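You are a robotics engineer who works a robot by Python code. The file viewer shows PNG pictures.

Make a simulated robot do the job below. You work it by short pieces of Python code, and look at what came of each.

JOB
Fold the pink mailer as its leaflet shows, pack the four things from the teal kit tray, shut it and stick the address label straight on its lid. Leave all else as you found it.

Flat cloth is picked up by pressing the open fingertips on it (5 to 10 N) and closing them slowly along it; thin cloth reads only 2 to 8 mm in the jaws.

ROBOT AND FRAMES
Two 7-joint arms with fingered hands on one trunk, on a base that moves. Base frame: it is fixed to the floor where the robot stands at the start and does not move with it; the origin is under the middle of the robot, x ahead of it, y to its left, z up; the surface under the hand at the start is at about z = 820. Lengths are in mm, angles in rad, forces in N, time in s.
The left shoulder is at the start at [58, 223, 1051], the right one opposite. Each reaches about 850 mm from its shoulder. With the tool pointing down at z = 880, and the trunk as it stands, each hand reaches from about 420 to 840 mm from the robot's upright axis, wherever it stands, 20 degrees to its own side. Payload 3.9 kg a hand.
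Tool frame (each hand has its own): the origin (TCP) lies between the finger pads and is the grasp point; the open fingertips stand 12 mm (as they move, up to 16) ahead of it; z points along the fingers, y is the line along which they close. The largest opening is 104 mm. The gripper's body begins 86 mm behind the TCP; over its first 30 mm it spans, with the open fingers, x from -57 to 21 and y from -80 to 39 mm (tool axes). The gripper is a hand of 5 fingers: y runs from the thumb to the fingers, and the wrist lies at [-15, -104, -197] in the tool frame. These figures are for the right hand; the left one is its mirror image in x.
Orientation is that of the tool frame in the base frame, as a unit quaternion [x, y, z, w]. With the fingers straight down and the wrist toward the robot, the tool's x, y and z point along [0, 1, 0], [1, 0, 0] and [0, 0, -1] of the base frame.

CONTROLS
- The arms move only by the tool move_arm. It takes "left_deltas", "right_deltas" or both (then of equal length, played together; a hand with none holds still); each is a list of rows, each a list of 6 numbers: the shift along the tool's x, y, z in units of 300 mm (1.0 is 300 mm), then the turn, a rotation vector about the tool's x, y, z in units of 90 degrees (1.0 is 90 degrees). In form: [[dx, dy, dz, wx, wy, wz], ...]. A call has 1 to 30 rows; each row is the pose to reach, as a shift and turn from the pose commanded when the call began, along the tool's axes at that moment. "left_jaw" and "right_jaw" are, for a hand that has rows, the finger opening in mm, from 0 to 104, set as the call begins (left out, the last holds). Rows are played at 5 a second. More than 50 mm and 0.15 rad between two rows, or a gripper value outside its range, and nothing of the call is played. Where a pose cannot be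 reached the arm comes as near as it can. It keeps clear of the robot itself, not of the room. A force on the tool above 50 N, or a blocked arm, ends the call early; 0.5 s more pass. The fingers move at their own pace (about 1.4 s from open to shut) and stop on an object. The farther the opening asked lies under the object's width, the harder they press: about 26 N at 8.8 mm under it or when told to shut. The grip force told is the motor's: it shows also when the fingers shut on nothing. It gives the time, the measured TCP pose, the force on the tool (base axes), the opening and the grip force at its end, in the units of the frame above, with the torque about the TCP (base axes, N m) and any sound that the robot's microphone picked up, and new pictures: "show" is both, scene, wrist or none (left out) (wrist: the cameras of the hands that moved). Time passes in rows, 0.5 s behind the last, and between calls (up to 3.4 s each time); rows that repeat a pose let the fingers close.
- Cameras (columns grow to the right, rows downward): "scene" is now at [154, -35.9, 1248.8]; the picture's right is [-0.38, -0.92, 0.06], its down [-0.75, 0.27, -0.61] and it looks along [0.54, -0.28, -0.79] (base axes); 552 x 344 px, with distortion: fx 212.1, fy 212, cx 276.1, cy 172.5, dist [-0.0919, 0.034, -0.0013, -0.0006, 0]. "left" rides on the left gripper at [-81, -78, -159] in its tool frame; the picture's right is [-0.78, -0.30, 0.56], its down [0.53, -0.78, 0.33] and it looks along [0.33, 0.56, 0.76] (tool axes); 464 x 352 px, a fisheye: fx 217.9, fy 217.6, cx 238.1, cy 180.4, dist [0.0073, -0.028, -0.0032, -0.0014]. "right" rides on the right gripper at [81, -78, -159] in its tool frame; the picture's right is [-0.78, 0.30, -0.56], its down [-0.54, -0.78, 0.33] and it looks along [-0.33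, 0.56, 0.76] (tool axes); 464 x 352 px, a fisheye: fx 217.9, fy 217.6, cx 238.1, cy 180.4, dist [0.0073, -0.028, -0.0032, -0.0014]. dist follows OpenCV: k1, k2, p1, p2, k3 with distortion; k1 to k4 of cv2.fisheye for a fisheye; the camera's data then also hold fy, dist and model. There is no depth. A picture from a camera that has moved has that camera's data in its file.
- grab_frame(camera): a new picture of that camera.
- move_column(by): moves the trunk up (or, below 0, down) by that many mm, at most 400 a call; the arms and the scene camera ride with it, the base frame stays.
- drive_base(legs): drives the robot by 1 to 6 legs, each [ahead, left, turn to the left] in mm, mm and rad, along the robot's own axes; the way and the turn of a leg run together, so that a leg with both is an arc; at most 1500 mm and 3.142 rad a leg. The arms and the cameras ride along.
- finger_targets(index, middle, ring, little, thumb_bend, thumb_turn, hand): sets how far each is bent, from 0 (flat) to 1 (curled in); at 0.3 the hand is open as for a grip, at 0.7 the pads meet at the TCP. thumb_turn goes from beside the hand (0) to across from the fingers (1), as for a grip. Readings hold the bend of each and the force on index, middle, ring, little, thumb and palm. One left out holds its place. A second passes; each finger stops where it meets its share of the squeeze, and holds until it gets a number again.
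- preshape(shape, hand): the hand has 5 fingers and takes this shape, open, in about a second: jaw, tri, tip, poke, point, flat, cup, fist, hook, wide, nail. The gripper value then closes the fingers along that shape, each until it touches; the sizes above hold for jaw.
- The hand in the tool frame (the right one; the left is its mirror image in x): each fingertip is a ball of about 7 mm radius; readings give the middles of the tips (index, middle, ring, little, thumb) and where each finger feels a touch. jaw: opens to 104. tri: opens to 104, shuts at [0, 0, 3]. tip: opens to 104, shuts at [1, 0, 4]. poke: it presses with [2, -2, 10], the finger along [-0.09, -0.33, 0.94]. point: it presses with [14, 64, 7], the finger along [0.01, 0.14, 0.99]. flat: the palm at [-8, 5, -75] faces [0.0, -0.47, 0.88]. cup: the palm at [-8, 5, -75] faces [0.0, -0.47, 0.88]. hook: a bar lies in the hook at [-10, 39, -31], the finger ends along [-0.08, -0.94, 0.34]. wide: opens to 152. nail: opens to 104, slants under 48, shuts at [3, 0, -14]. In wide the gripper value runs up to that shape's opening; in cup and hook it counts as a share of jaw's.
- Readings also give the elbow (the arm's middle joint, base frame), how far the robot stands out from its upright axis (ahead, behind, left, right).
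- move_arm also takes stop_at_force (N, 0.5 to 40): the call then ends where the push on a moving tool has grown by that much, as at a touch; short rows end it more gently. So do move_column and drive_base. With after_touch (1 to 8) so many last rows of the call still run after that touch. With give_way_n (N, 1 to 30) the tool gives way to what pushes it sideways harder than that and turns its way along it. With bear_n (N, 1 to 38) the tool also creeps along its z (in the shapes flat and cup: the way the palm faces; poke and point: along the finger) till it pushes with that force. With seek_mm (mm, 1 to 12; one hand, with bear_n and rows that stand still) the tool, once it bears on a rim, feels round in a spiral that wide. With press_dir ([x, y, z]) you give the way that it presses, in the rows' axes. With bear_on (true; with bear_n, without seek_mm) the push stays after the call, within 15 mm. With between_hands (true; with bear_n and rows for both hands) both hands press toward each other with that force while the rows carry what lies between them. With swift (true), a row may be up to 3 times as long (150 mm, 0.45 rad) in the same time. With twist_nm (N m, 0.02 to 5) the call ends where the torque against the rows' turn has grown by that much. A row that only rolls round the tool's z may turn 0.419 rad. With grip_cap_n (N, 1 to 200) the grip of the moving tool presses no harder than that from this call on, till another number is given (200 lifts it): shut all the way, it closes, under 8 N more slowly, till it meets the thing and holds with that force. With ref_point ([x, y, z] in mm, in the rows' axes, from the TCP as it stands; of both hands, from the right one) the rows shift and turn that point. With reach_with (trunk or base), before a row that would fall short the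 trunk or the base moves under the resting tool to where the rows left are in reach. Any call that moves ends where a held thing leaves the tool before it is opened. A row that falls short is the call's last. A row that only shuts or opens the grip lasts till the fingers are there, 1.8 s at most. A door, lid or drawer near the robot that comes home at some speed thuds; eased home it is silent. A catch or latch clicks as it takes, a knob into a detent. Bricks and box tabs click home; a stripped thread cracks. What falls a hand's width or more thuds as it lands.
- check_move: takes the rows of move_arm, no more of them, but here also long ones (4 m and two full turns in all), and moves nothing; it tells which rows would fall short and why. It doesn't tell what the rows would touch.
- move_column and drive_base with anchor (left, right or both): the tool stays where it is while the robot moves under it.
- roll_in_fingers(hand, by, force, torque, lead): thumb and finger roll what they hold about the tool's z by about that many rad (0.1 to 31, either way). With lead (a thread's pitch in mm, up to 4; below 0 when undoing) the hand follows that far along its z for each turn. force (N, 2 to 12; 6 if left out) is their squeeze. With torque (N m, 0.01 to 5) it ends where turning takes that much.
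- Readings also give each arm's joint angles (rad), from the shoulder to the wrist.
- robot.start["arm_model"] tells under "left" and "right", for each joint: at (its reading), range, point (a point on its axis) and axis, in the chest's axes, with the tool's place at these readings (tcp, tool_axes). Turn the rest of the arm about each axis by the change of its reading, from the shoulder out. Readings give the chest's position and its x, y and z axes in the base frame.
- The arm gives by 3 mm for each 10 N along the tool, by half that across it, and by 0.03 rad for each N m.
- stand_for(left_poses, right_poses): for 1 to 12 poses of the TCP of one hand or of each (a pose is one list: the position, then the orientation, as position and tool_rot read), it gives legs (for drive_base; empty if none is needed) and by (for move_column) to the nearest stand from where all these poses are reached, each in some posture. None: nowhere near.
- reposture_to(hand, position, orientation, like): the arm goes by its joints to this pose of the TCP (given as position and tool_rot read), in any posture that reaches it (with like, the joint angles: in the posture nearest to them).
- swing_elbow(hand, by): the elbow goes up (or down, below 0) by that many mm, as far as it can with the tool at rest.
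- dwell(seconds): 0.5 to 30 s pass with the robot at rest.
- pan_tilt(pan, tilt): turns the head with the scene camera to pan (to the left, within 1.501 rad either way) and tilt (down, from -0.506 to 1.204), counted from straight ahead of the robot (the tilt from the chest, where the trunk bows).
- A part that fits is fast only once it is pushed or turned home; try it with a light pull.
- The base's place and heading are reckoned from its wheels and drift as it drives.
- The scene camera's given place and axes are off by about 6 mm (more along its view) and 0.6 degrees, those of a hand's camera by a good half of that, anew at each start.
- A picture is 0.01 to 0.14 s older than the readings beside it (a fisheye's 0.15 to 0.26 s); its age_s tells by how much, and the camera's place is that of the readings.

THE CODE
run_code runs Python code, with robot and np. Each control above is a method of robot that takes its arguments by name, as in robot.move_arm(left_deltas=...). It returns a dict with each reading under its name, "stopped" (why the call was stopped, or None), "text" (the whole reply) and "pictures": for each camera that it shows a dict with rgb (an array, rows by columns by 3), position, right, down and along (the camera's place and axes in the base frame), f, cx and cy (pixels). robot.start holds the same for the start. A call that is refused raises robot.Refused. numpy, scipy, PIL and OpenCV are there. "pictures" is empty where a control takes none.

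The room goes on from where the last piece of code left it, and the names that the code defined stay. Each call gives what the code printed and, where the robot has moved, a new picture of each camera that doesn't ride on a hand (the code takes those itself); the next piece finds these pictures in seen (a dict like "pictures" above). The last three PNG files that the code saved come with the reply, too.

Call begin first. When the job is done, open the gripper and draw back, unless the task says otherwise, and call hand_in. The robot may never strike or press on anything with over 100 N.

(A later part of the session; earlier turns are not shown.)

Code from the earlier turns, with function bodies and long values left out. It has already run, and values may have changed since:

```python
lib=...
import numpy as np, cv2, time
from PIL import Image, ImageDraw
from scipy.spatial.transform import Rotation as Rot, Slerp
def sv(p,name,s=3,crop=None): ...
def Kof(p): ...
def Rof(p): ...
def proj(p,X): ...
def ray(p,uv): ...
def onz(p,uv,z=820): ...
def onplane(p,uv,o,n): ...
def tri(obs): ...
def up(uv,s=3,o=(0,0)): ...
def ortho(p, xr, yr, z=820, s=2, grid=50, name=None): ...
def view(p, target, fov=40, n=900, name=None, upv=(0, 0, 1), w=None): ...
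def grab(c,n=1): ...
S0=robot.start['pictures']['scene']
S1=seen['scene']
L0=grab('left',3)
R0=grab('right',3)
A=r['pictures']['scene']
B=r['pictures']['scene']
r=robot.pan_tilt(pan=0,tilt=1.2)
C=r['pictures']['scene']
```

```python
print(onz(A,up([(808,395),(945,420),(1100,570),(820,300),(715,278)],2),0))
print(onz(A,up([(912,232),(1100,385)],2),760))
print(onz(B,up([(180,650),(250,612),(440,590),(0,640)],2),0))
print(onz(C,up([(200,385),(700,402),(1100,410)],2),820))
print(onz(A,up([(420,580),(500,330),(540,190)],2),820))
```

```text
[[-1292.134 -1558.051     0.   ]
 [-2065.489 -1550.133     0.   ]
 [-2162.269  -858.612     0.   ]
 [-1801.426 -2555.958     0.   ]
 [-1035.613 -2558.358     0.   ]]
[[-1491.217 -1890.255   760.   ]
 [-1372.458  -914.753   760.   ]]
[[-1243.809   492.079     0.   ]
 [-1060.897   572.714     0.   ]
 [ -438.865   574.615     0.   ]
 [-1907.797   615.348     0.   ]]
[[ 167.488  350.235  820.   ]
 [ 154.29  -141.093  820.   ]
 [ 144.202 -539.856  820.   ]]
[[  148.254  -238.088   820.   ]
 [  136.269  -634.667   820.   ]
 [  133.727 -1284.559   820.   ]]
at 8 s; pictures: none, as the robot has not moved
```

```python
lib2=r'''
ST={}
LOG=[]
def upd(r):
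    for k,v in r.items():
        if k not in ('pictures',): ST[k]=v
    return r
def pose(h): return np.array(ST[h+'_position'],float), Rot.from_quat(ST[h+'_tool_rot']).as_matrix()
RD=np.array([[0,1,0],[1,0,0],[0,0,-1.]]).T
def Rx(a): return Rot.from_euler('x',a,degrees=True).as_matrix()
def Ry(a): return Rot.from_euler('y',a,degrees=True).as_matrix()
def Rz(a): return Rot.from_euler('z',a,degrees=True).as_matrix()
def quat(R): return Rot.from_matrix(R).as_quat().tolist()
def ang(Ra,Rb): return np.linalg.norm(Rot.from_matrix(Ra.T@Rb).as_rotvec())
def interp(p0,R0,wps,step=30,astep=0.12,ref=None):
    out=[];ref=np.zeros(3) if ref is None else np.asarray(ref,float)
    for p1,R1 in wps:
        p1=np.asarray(p1,float)
        if R1 is None: R1=R0
        rv=Rot.from_matrix(R0.T@R1).as_rotvec()
        n=int(max(1,np.ceil(np.linalg.norm(p1-p0)/step-1e-6),np.ceil(np.linalg.norm(rv)/astep-1e-6),np.ceil(np.linalg.norm(p1+R1@ref-p0-R0@ref)/step-1e-6)))
        for i in range(1,n+1):
            R=R0@Rot.from_rotvec(rv*i/n).as_matrix()
            q=(p0+R0@ref)+(p1+R1@ref-p0-R0@ref)*i/n
            out.append((q-R@ref,R))
        p0,R0=p1,R1
    return out
def rows_of(h,ps,base=None):
    p0,R0=base or pose(h)
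    return [list(map(float,np.r_[R0.T@(p-p0)/300,Rot.from_matrix(R0.T@R).as_rotvec()/(np.pi/2)])) for p,R in ps]
def tips(h):
    p,R=pose(h); return p+np.array(ST[h+'_fingertips'])@R.T
def brief(r,hs=('left','right')):
    s=''
    for h in hs:
        s+=f"{h[0].upper()} p={np.round(r[h+'_position'],1)} F={np.round(r[h+'_force'],1)} w={r[h+'_width']} ff={r[h+'_finger forces']} | "
    ex=[l for l in r['text'].split('\n') if l.split(':')[0] not in STD]
    print(s,'stopped:',r['stopped'],ex if ex else '')
STD=set(robot.start.keys())
def play(paths,hold=0,quiet=False,jaw=None,**kw):
    # paths: dict hand-> list of poses (dense)
    n=max(len(v) for v in paths.values())+hold
    paths={h:list(v)+[v[-1]]*(n-len(v)) for h,v in paths.items()}
    base={h:pose(h) for h in paths}
    i=0
    while i<n:
        j=min(n,i+30); a=dict(kw)
        for h,v in paths.items():
            a[h+'_deltas']=rows_of(h,v[i:j],base[h]); base[h]=v[j-1]
            if jaw and i==0 and h in jaw: a[h+'_jaw']=float(jaw[h])
        r=upd(robot.move_arm(**a)); i=j
        if r['stopped']: break
    if not quiet or r['stopped']: brief(r,list(paths))
    for h,v in paths.items():
        p,R=pose(h); e=np.linalg.norm(p-v[-1][0]); a=ang(R,v[-1][1])
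        if (e>4 or a>0.04) and not r['stopped']: print('  off target',h,np.round(p-v[-1][0],1),round(a,3))
    return r
def go(h,p=None,R=None,step=30,astep=0.12,jaw=None,ref=None,**kw):
    p0,R0=pose(h)
    if R is None: R=R0
    if p is None: p=p0 if ref is None else p0+R0@np.asarray(ref,float)
    p=np.asarray(p,float)
    if ref is not None: p=p-R@np.asarray(ref,float)
    return play({h:interp(p0,R0,[(p,R)],step,astep,ref)},jaw=None if jaw is None else {h:jaw},**kw)
def rel(h,d,**kw): return go(h,pose(h)[0]+np.asarray(d,float),**kw)
def path(h,wps,step=30,astep=0.12,jaw=None,ref=None,**kw):
    p0,R0=pose(h); w=[];Rl=R0
    for p,R in wps:
        if R is None: R=Rl
        Rl=R
        w.append((np.asarray(p,float)-(0 if ref is None else R@np.asarray(ref,float)),R))
    return play({h:interp(p0,R0,w,step,astep,ref)},jaw=None if jaw is None else {h:jaw},**kw)
def chk(h,wps,ref=None):
    w=[(np.asarray(p,float)-(0 if ref is None else R@np.asarray(ref,float)),R) for p,R in wps]
    r=robot.check_move(**{h+'_deltas':rows_of(h,w)}); return r['text']
def head(pan,tilt):
    r=upd(robot.pan_tilt(pan=pan,tilt=tilt)); return r['pictures']['scene']
def shape(h,s): 
    r=upd(robot.preshape(shape=s,hand=h)); return r
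def fing(h,**kw):
    r=upd(robot.finger_targets(hand=h,**kw)); return r
def dwell(t=0.5): return upd(robot.dwell(seconds=t))
'''
open('lib2.py','w').write(lib2); exec(lib2)
head(0,0.6)
r=upd(robot.drive_base(legs=[[-200,0,0],[0,-350,0]])); print(r['text'])
```

```text
clock: 13.4
left_position: [400.7, -317.0, 1090.5]
left_tool_rot: [0.705, 0.709, -0.002, 0.0]
left_force: [-0.3, 1.0, 0.5]
left_ft_torque: [-0.02, 0.02, -0.02]
left_width: 103.7
left_grip_force: 0.1
left_shape: jaw
left_bend: [0.3, 0.3, 0.3, 0.3, 0.3, 0.97]
left_finger forces: [0.0, 0.1, 0.1, 0.0, 0.1, 0.0]
left_fingertips: [[-5.9, 57.4, 3.5], [10.9, 59.3, 4.1], [28.1, 60.4, 0.6], [42.9, 56.9, -18.1], [0.3, -59.7, 1.7]]
left_joint angles: [1.806, 0.087, -0.815, 1.278, 0.761, -1.939, 0.801]
left_elbow: [187.4, -106.8, 1087.2]
right_position: [222.9, -710.4, 1049.0]
right_tool_rot: [0.706, 0.708, -0.001, 0.0]
right_force: [0.4, 0.3, -0.4]
right_ft_torque: [0.03, -0.03, 0.03]
right_width: 103.7
right_grip_force: 0.0
right_shape: jaw
right_bend: [0.3, 0.3, 0.3, 0.3, 0.3, 0.97]
right_finger forces: [0.1, 0.0, 0.0, 0.0, 0.1, 0.0]
right_fingertips: [[6.0, 58.2, 3.3], [-11.3, 58.8, 4.1], [-28.2, 58.9, -0.1], [-41.8, 57.5, -19.5], [-0.5, -58.9, 2.3]]
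right_joint angles: [0.36, 2.0, 0.218, 2.054, 1.806, -1.164, 0.579]
right_elbow: [-148.5, -862.1, 1193.3]
trunk travel left (down, up): [-175.0, 216.0]
robot x, y, heading: [-199.8, -344.3, 0.003]
stands out: [676.0, 424.0, 313.0, 598.0]
chest position: [-179.8, -345.1, 1056.7]
chest axes: [[0.9858, 0.0039, -0.1681], [-0.0039, 1.0, 0.0004], [0.1681, 0.0003, 0.9858]]
head pan, tilt: [0.0, 0.6]
at 13 s; pictures: scene
```

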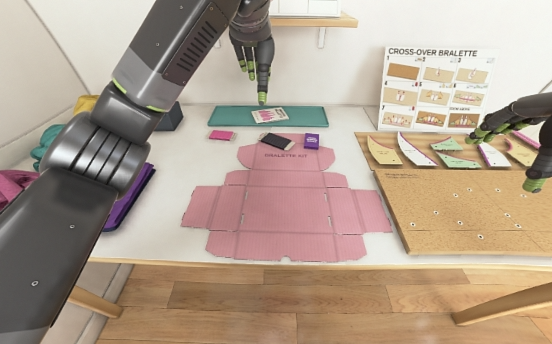

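```python
S2=head(0,-0.1); sv(S2,'a',3)
```

```text
at 15 s; pictures: scene, a.png
```

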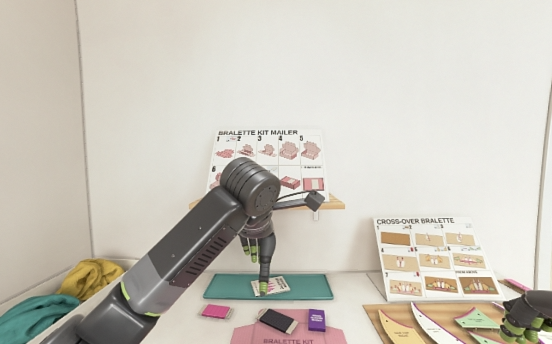

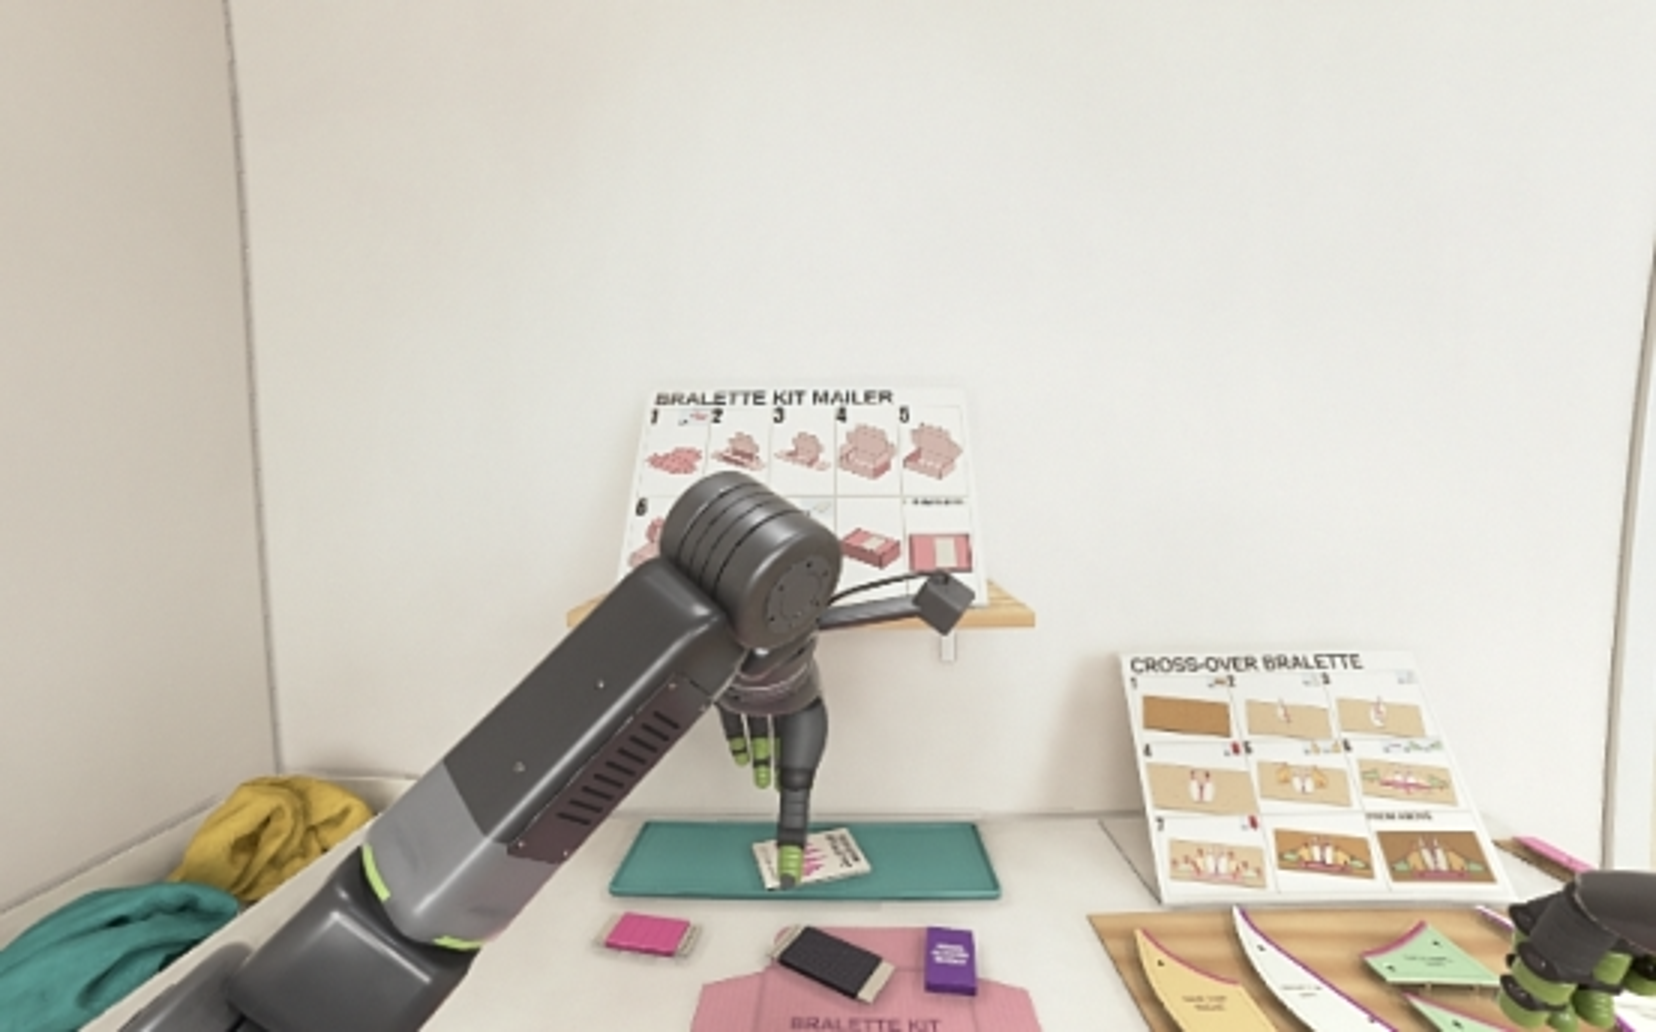

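```python
print(tri([(S1,up((665,318))),(S2,up((655,416)))]))
print(tri([(S1,up((956,350))),(S2,up((904,414)))]))
print(tri([(S1,up((672,441))),(S2,up((642,507)))]))
print(tri([(S1,up((1018,508))),(S2,up((941,552)))]))
print(tri([(S1,up((1108,583))),(S2,up((1034,625)))]))
CAMT={'left':np.array([-81,-78,-159.]),'right':np.array([81,-78,-159.])}
for pitch in (40,55,70):
    R=Ry(-pitch)@RD
    print(pitch,R[:,2],R@np.array([0.33,0.56,0.76]))
    p=np.array([450,-200,1400])-R@CAMT['left']
    print(p,chk('left',[(p,R)]))
```

```text
(array([ 784.325, -124.17 , 1401.333]), [0.25, 0.18])
(array([ 783.071, -437.857, 1402.868]), [0.13, 0.12])
(array([ 720.553, -124.387, 1291.031]), [0.37, 0.27])
(array([ 691.181, -469.936, 1240.609]), [0.11, 0.12])
(array([ 646.99 , -564.087, 1167.341]), [0.33, 0.34])
40 [ 0.643  0.    -0.766] [ 0.918  0.33  -0.222]
[ 611.955 -119.    1328.336] left hand would fall short: row 1 (row 1: the arm is stretched; short by 52.0 mm and 0.087 rad; the last pose is in reach with the trunk moved by 150.0 mm; with reach_with the robot looks for a place from which the rows are in reach)
left fingertips at the last pose, as now bent (base frame): [[657.0, -125.0, 1364.0], [659.0, -108.0, 1364.0], [657.0, -91.0, 1368.0], [643.0, -76.0, 1380.0], [567.0, -119.0, 1290.0]]
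55 [ 0.819  0.    -0.574] [0.944 0.33  0.023]
[ 624.984 -119.    1372.695] left hand would fall short: row 1 (row 1: the arm is stretched; short by 36.0 mm and 0.087 rad; the last pose is in reach with the trunk moved by 100.0 mm; with reach_with the robot looks for a place from which the rows are in reach)
left fingertips at the last pose, as now bent (base frame): [[660.0, -125.0, 1419.0], [661.0, -108.0, 1420.0], [659.0, -91.0, 1423.0], [641.0, -76.0, 1431.0], [592.0, -119.0, 1324.0]]
70 [ 0.94   0.    -0.342] [0.906 0.33  0.266]
[ 626.089 -119.    1418.915] left hand would fall short: row 1 (row 1: the arm is stretched; short by 22.0 mm and 0.052 rad; the last pose is in reach with the trunk moved by 100.0 mm; with reach_with the robot looks for a place from which the rows are in reach)
left fingertips at the last pose, as now bent (base frame): [[648.0, -125.0, 1473.0], [649.0, -108.0, 1474.0], [646.0, -91.0, 1476.0], [627.0, -76.0, 1480.0], [607.0, -119.0, 1364.0]]
at 15 s; pictures: scene
```

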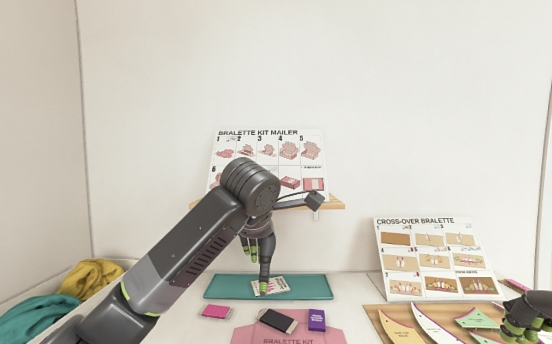

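```python
upd(robot.move_column(by=180)); print(ST['chest position'],ST['chest axes'],ST['left_position'],ST['right_position'])
upd(robot.drive_base(legs=[[110,0,0]]))
R=Ry(-55)@RD
p=np.array([520,-200,1450])-R@CAMT['left']
print(chk('left',[((520,-200,1400),Ry(-30)@RD),(p,R)]))
```

```text
[-227.3, -346.6, 1237.3] [[1.0, 0.0038, -0.0078], [-0.0038, 1.0, 0.002], [0.0078, -0.002, 1.0]] [400.8, -318.8, 1269.2] [222.8, -714.1, 1227.6]
every row is in reach
left fingertips at the last pose, as now bent (base frame): [[727.0, -123.0, 1472.0], [728.0, -106.0, 1472.0], [725.0, -89.0, 1475.0], [708.0, -74.0, 1484.0], [659.0, -117.0, 1376.0]]
at 19 s; pictures: scene
```

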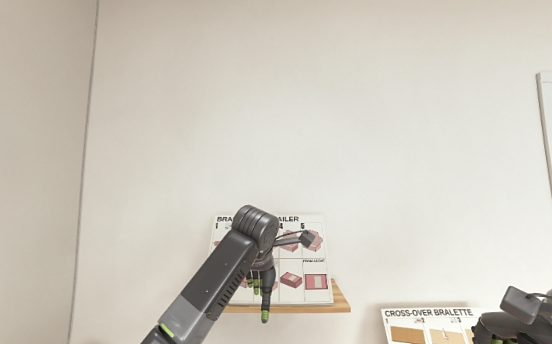

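```python
path('left',[((520,-200,1400),Ry(-30)@RD),(p,R)])
dwell(0.5)
A=grab('left',6); sv(A,'a',2)
LO=np.array([730,-315,1310.]);LU=np.array([0,-1,0.]);LV=np.array([0.5,0,0.866])
def leaf(p,ur,vr,s=3,name=None):
    U,V=np.meshgrid(np.arange(ur[0],ur[1],1/s),np.arange(vr[1],vr[0],-1/s))
    P=LO+U.ravel()[:,None]*LU+V.ravel()[:,None]*LV
    uv=proj(p,P).astype(np.float32)
    im=cv2.remap(p['rgb'],uv[:,0].reshape(U.shape),uv[:,1].reshape(U.shape),cv2.INTER_CUBIC)
    if name: Image.fromarray(im).save(name+'.png')
    return im
leaf(A,(-220,220),(-160,170),3.5,'b');
```

```text
L p=[ 691.5 -117.5 1425.8] F=[-0.9 -0.2  0.1] w=103.7 ff=[0.1, 0.1, 0.0, 0.0, 0.1, 0.0] |  stopped: None ["left joints allow a turn about the tool's z of: [0.698, -1.047]"]
  off target left [-3.5  1.5  3.1] 0.006
at 24 s; pictures: scene, a.png, b.png
```

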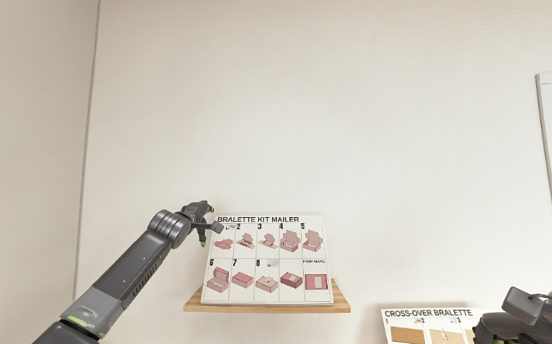

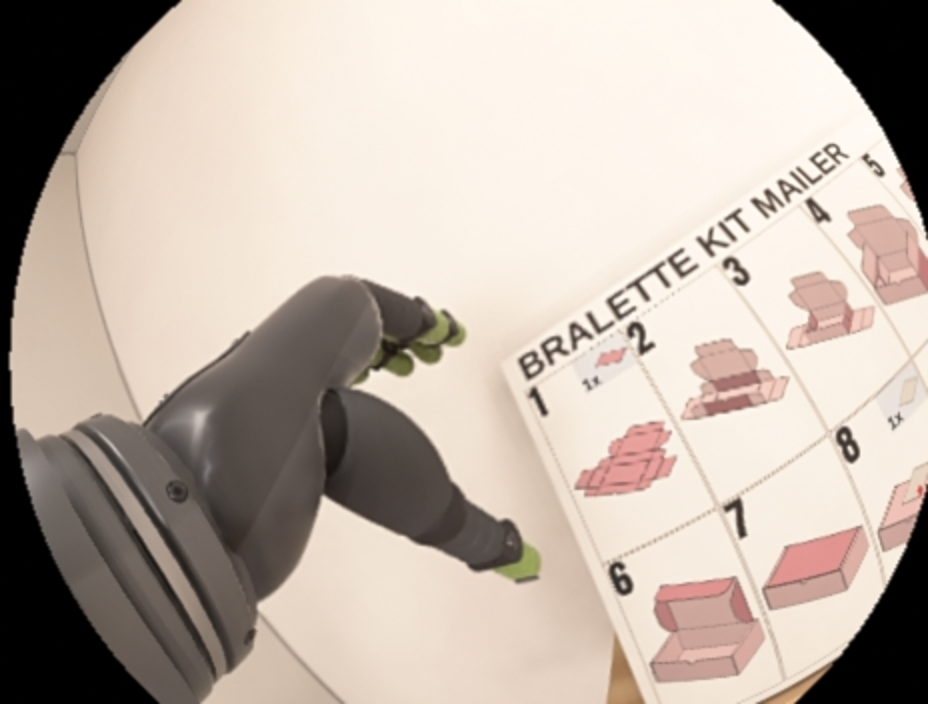

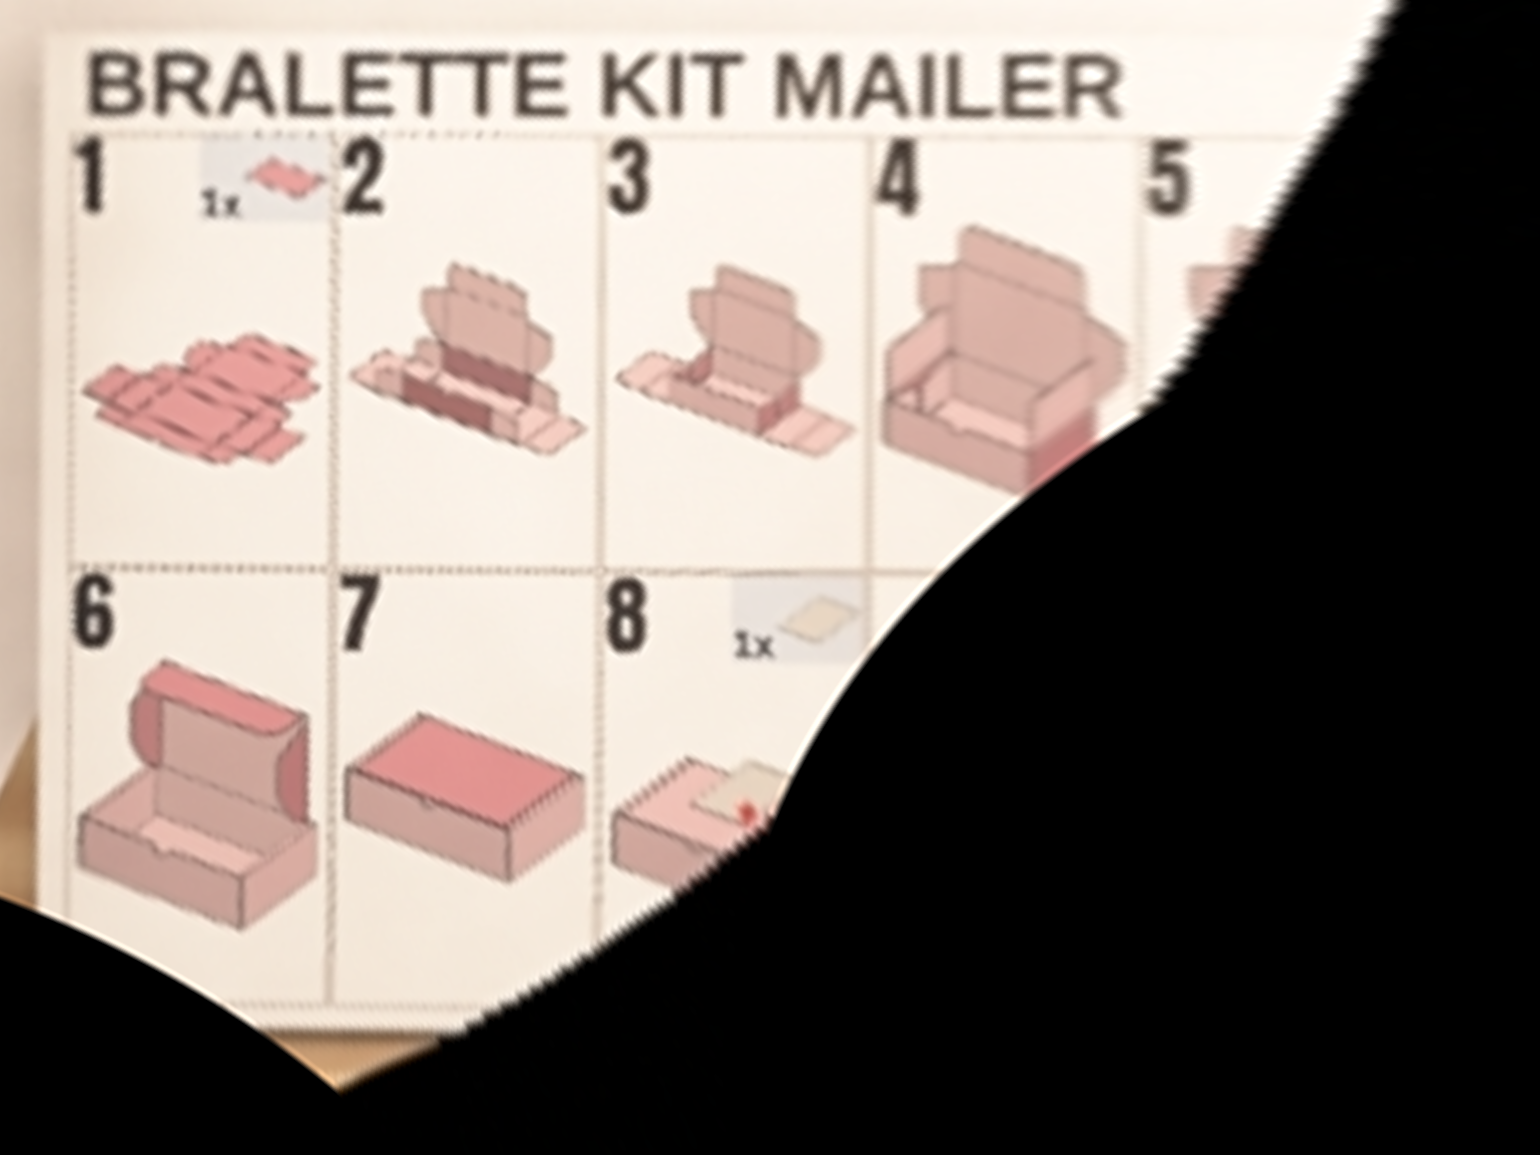

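```python
R=Rz(-15)@Ry(-50)@RD
p=np.array([505,-380,1440])-R@CAMT['left']
print(chk('left',[(p,R)]))
path('left',[((660,-150,1430),R),(p,R)])
dwell(0.5)
A=grab('left',6); sv(A,'a',2)
leaf(A,(-60,220),(-160,150),4,'b');
```

```text
every row is in reach
left fingertips at the last pose, as now bent (base frame): [[728.0, -363.0, 1441.0], [734.0, -347.0, 1441.0], [736.0, -329.0, 1444.0], [724.0, -311.0, 1454.0], [656.0, -337.0, 1352.0]]
L p=[ 691.3 -346.5 1398.8] F=[-0.1  0.8  0.6] w=103.7 ff=[0.0, 0.0, 0.0, 0.1, 0.0, 0.1] |  stopped: None ["left joints allow a turn about the tool's z of: [0.0, -0.524]"]
at 28 s; pictures: scene, a.png, b.png
```

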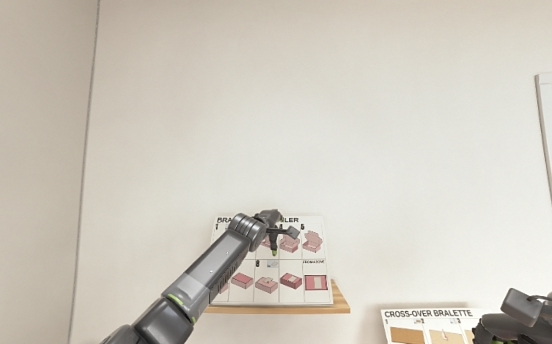

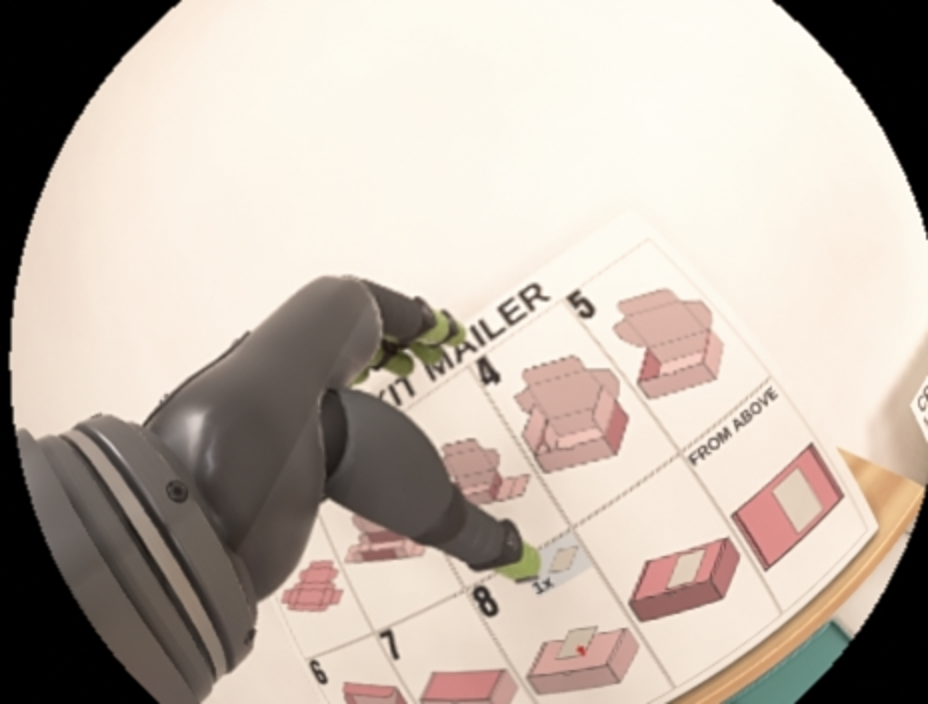

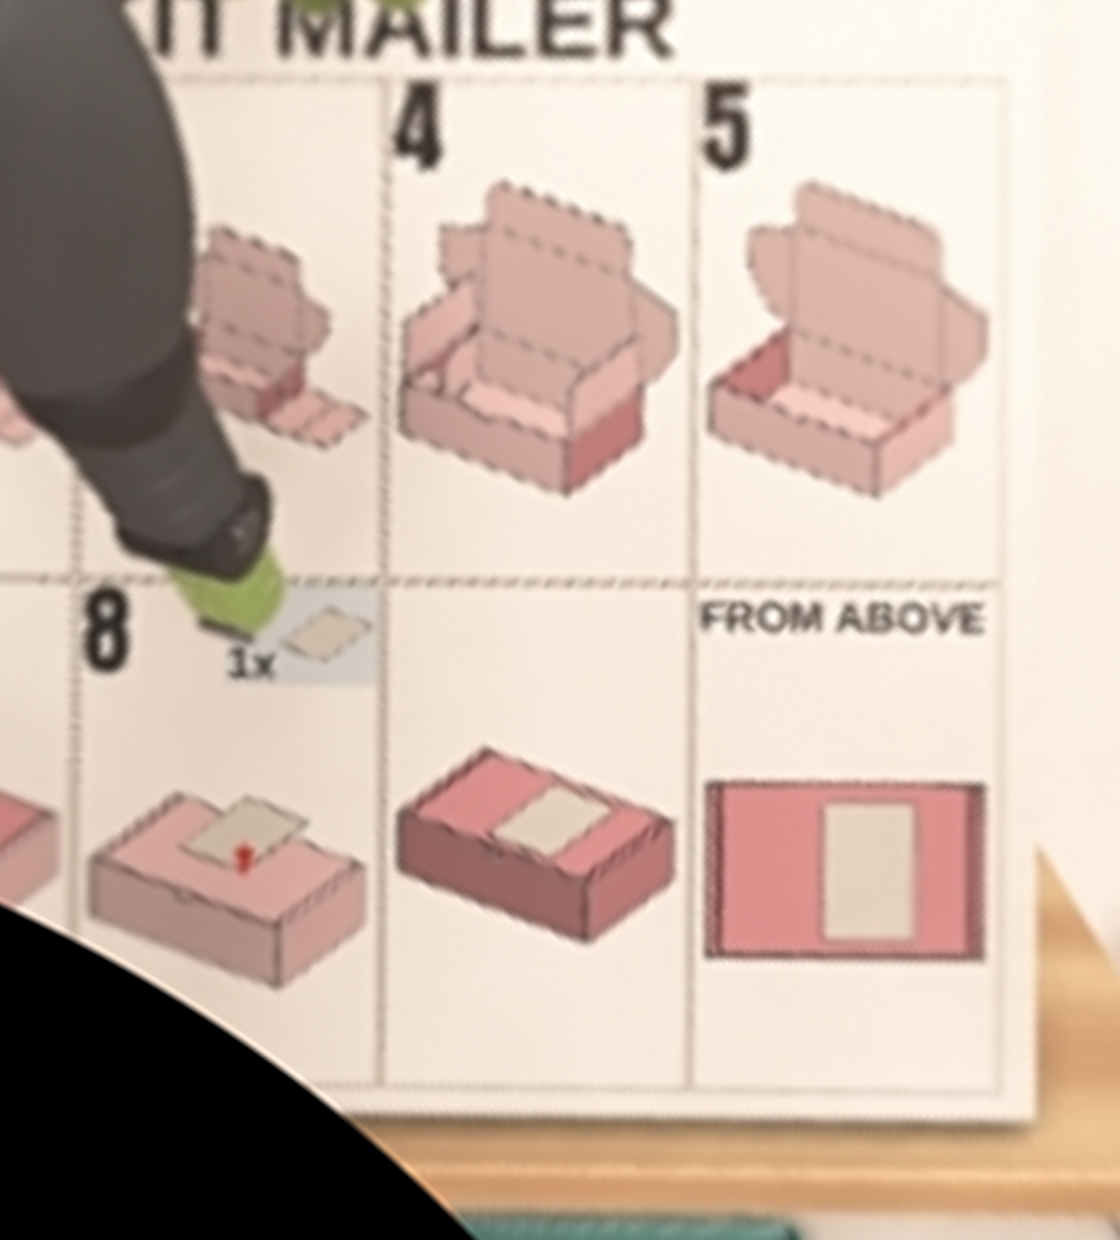

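```python
path('left',[((600,-200,1400),Ry(-40)@RD),((430,-150,1260),RD)])
go('right',(400,-580,1230),RD)
upd(robot.move_column(by=-180)); print(ST['chest position'],ST['chest axes'],ST['left_position'],ST['right_position'],ST['robot x, y, heading'])
S=head(0,0.7)
sv(S,'a',3)
```

```text
L p=[ 431.  -149.3 1257.9] F=[ 0.1 -0.1  0.9] w=103.7 ff=[0.0, 0.1, 0.0, 0.0, 0.1, 0.1] |  stopped: None ["left joints allow a turn about the tool's z of: [1.92, -1.92]"]
R p=[ 401.1 -581.  1230. ] F=[-0.2  0.9  0. ] w=103.6 ff=[0.0, 0.0, 0.0, 0.1, 0.0, 0.0] |  stopped: None ["right joints allow a turn about the tool's z of: [1.047, -2.094]"]
[-69.3, -343.5, 1055.7] [[0.9855, 0.0045, -0.1696], [-0.0046, 1.0, 0.0001], [0.1696, 0.0006, 0.9855]] [429.4, -148.1, 1081.5] [400.2, -580.2, 1052.7] [-90.1, -343.0, 0.003]
at 38 s; pictures: scene, a.png
```

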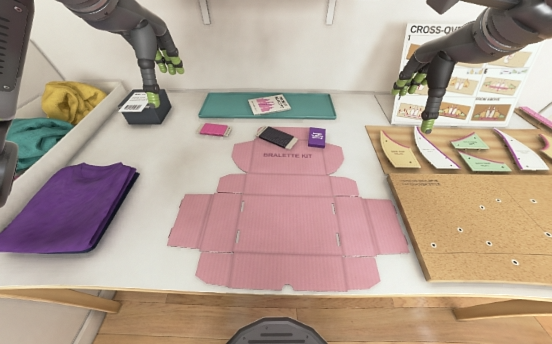

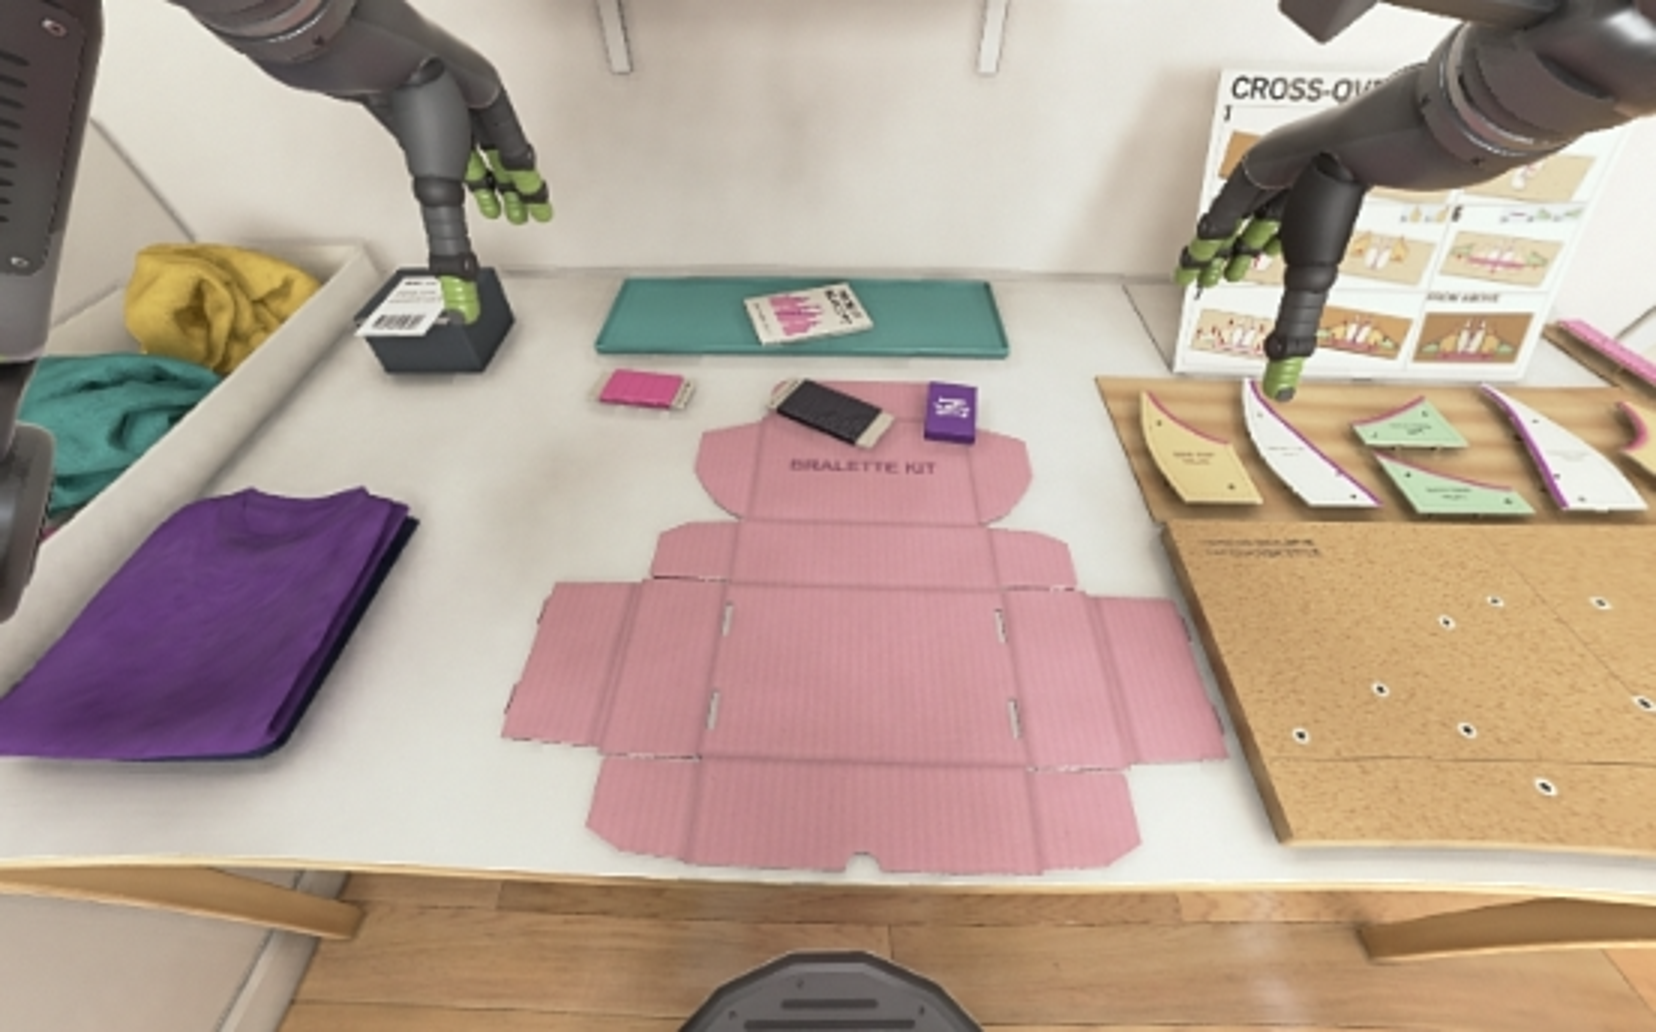

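```python
def both(pl,Rl,pr,Rr,step=30,astep=0.12,**kw):
    a=interp(*pose('left'),[(pl,Rl)],step,astep); b=interp(*pose('right'),[(pr,Rr)],step,astep)
    n=max(len(a),len(b))
    def res(h,p1,R1):
        p0,R0=pose(h); R1=R0 if R1 is None else R1; rv=Rot.from_matrix(R0.T@R1).as_rotvec()
        return [(p0+(np.asarray(p1,float)-p0)*i/n,R0@Rot.from_rotvec(rv*i/n).as_matrix()) for i in range(1,n+1)]
    return play({'left':res('left',pl,Rl),'right':res('right',pr,Rr)},**kw)
both((560,-200,930),RD,(560,-560,930),RD)
dwell(0.5)
L1=grab('left',4);R1=grab('right',4);S3=grab('scene',4)
sv(L1,'a',3);sv(R1,'b',3)
```

```text
L p=[ 561.8 -197.7  929.8] F=[-0.3  1.1  0.3] w=103.7 ff=[0.0, 0.1, 0.0, 0.0, 0.0, 0.0] | R p=[ 559.4 -557.5  929.1] F=[-0.1 -0.2  0.9] w=103.6 ff=[0.1, 0.0, 0.0, 0.1, 0.0, 0.1] |  stopped: None ["left joints allow a turn about the tool's z of: [1.745, -1.745]", "right joints allow a turn about the tool's z of: [0.524, -1.222]"]
at 41 s; pictures: scene, a.png, b.png
```

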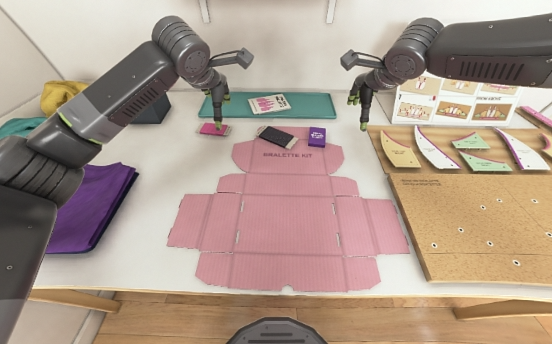

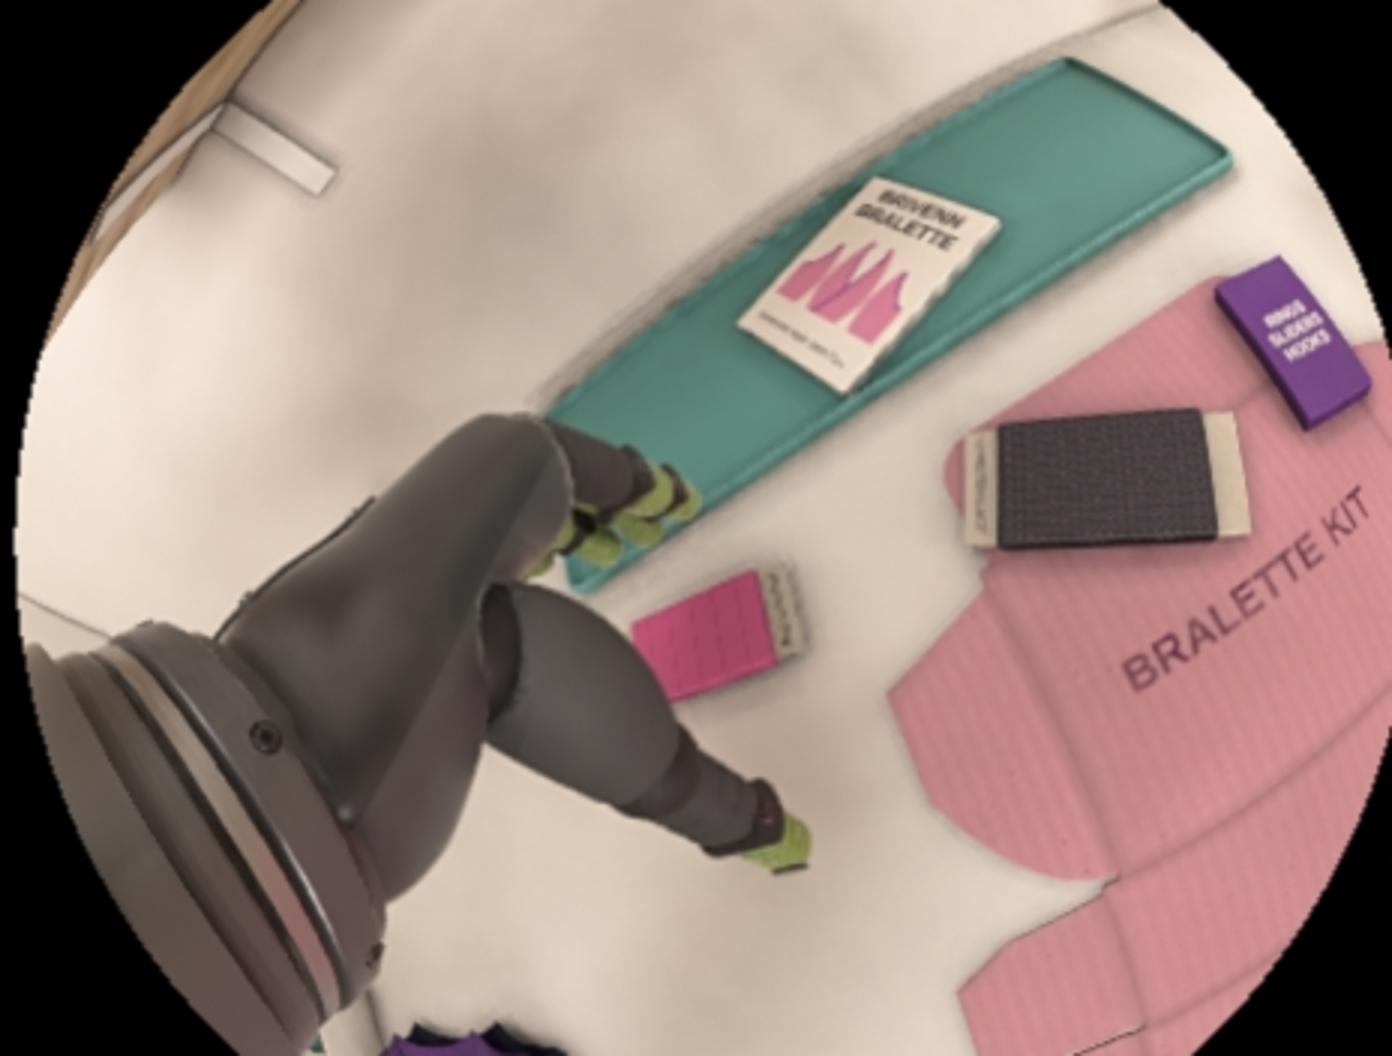

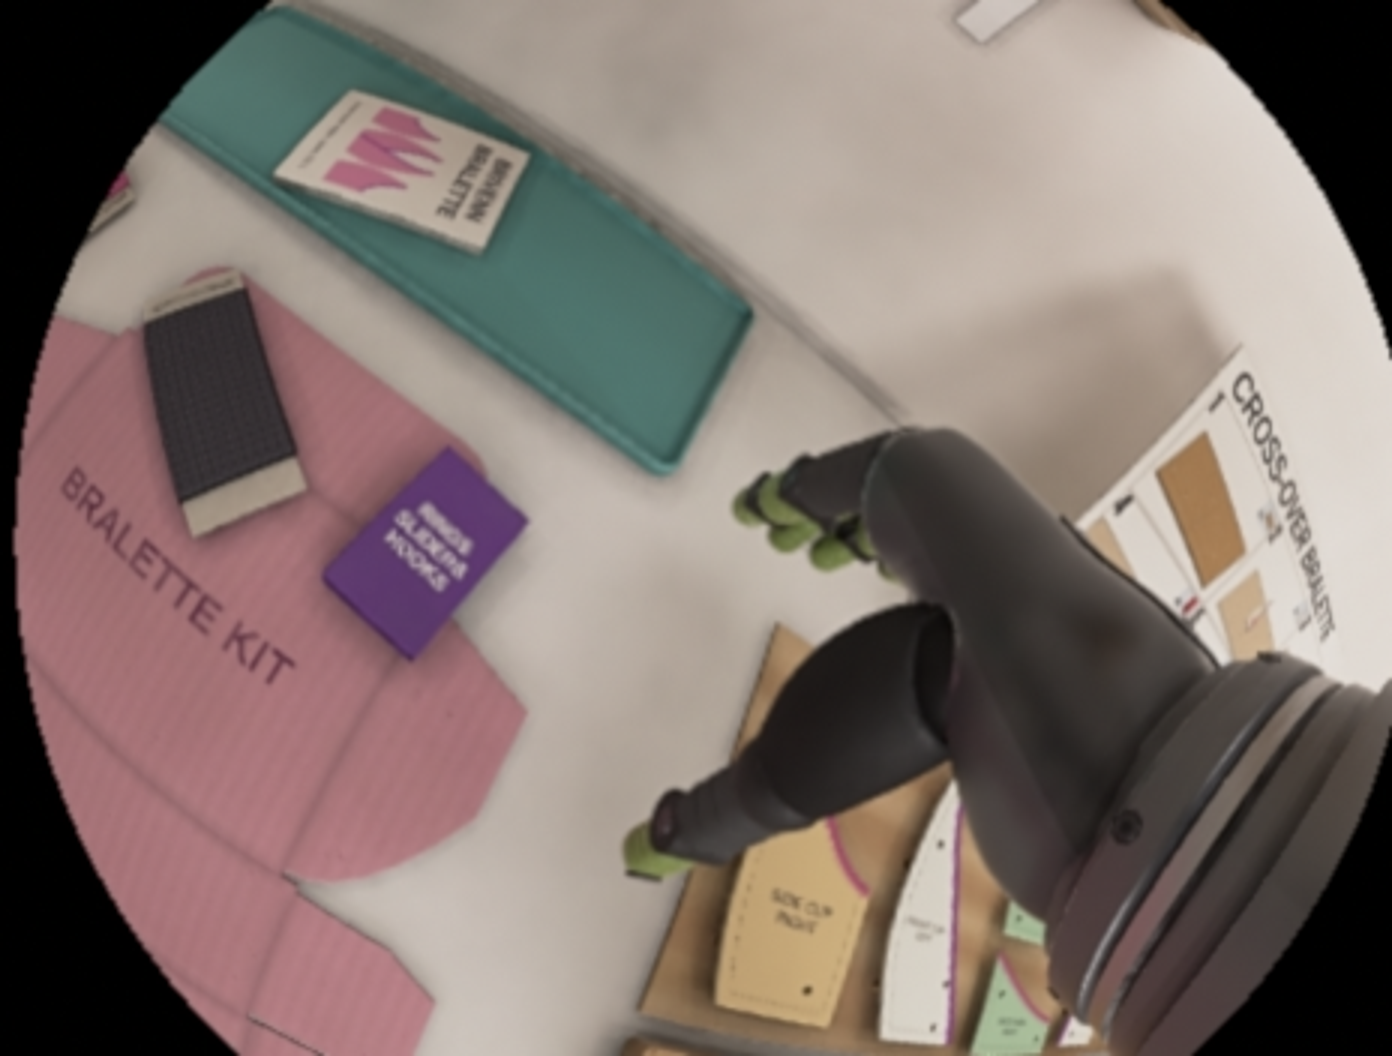

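```python
def T2(a,b,pa=None,pb=None): 
    X,e=tri([(pa or L1,up(a)),(pb or R1,up(b))]); print(np.round(X,1),e); return X
print('booklet'); T2((874,178),(529,152));T2((1000,217),(482,246));T2((845,388),(274,174));T2((738,322),(351,90))
print('purple'); T2((1216,284),(448,447));T2((1279,256),(528,519));T2((1370,381),(411,654));T2((1309,420),(325,576))
print('black'); T2((999,426),(245,288));T2((1199,409),(297,456));T2((1218,534),(181,503));T2((1001,543),(144,322))
print('card ends'); T2((1234,412),(305,488));T2((1251,534),(194,535))
print('tray'); T2((1066,57),(752,313));T2((1231,157),(664,473))
ortho(L1,(420,860),(-560,-60),z=822,s=2.5,name='a');ortho(R1,(420,860),(-680,-180),z=822,s=2.5,name='b');
```

```text
booklet
[ 845.5 -363.9  824.6] [0.67, 0.66]
[ 743.6 -395.7  827.8] [0.23, 0.22]
[ 705.3 -265.4  826.3] [0.4, 0.39]
[ 804.  -233.   824.5] [0.09, 0.09]
purple
[ 628.2 -452.6  828.7] [0.29, 0.34]
[ 620.9 -500.9  826.7] [0.16, 0.16]
[ 540.8 -486.2  828. ] [0.29, 0.38]
[ 549.2 -439.9  825.1] [0.34, 0.4]
black
[ 636.7 -316.5  824. ] [0.03, 0.04]
[ 586.5 -398.3  821.6] [0.59, 0.64]
[ 537.6 -368.3  822.9] [0.21, 0.24]
[ 588.2 -287.3  825.8] [0.36, 0.3]
card ends
[ 575.4 -410.8  823.4] [0.06, 0.09]
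[ 530.  -381.6  821.5] [0.49, 0.45]
tray
[ 856.2 -555.9  819.9] [0.35, 0.37]
[ 694.  -551.2  819.5] [0.15, 0.19]
at 41 s; pictures: a.png, b.png
```

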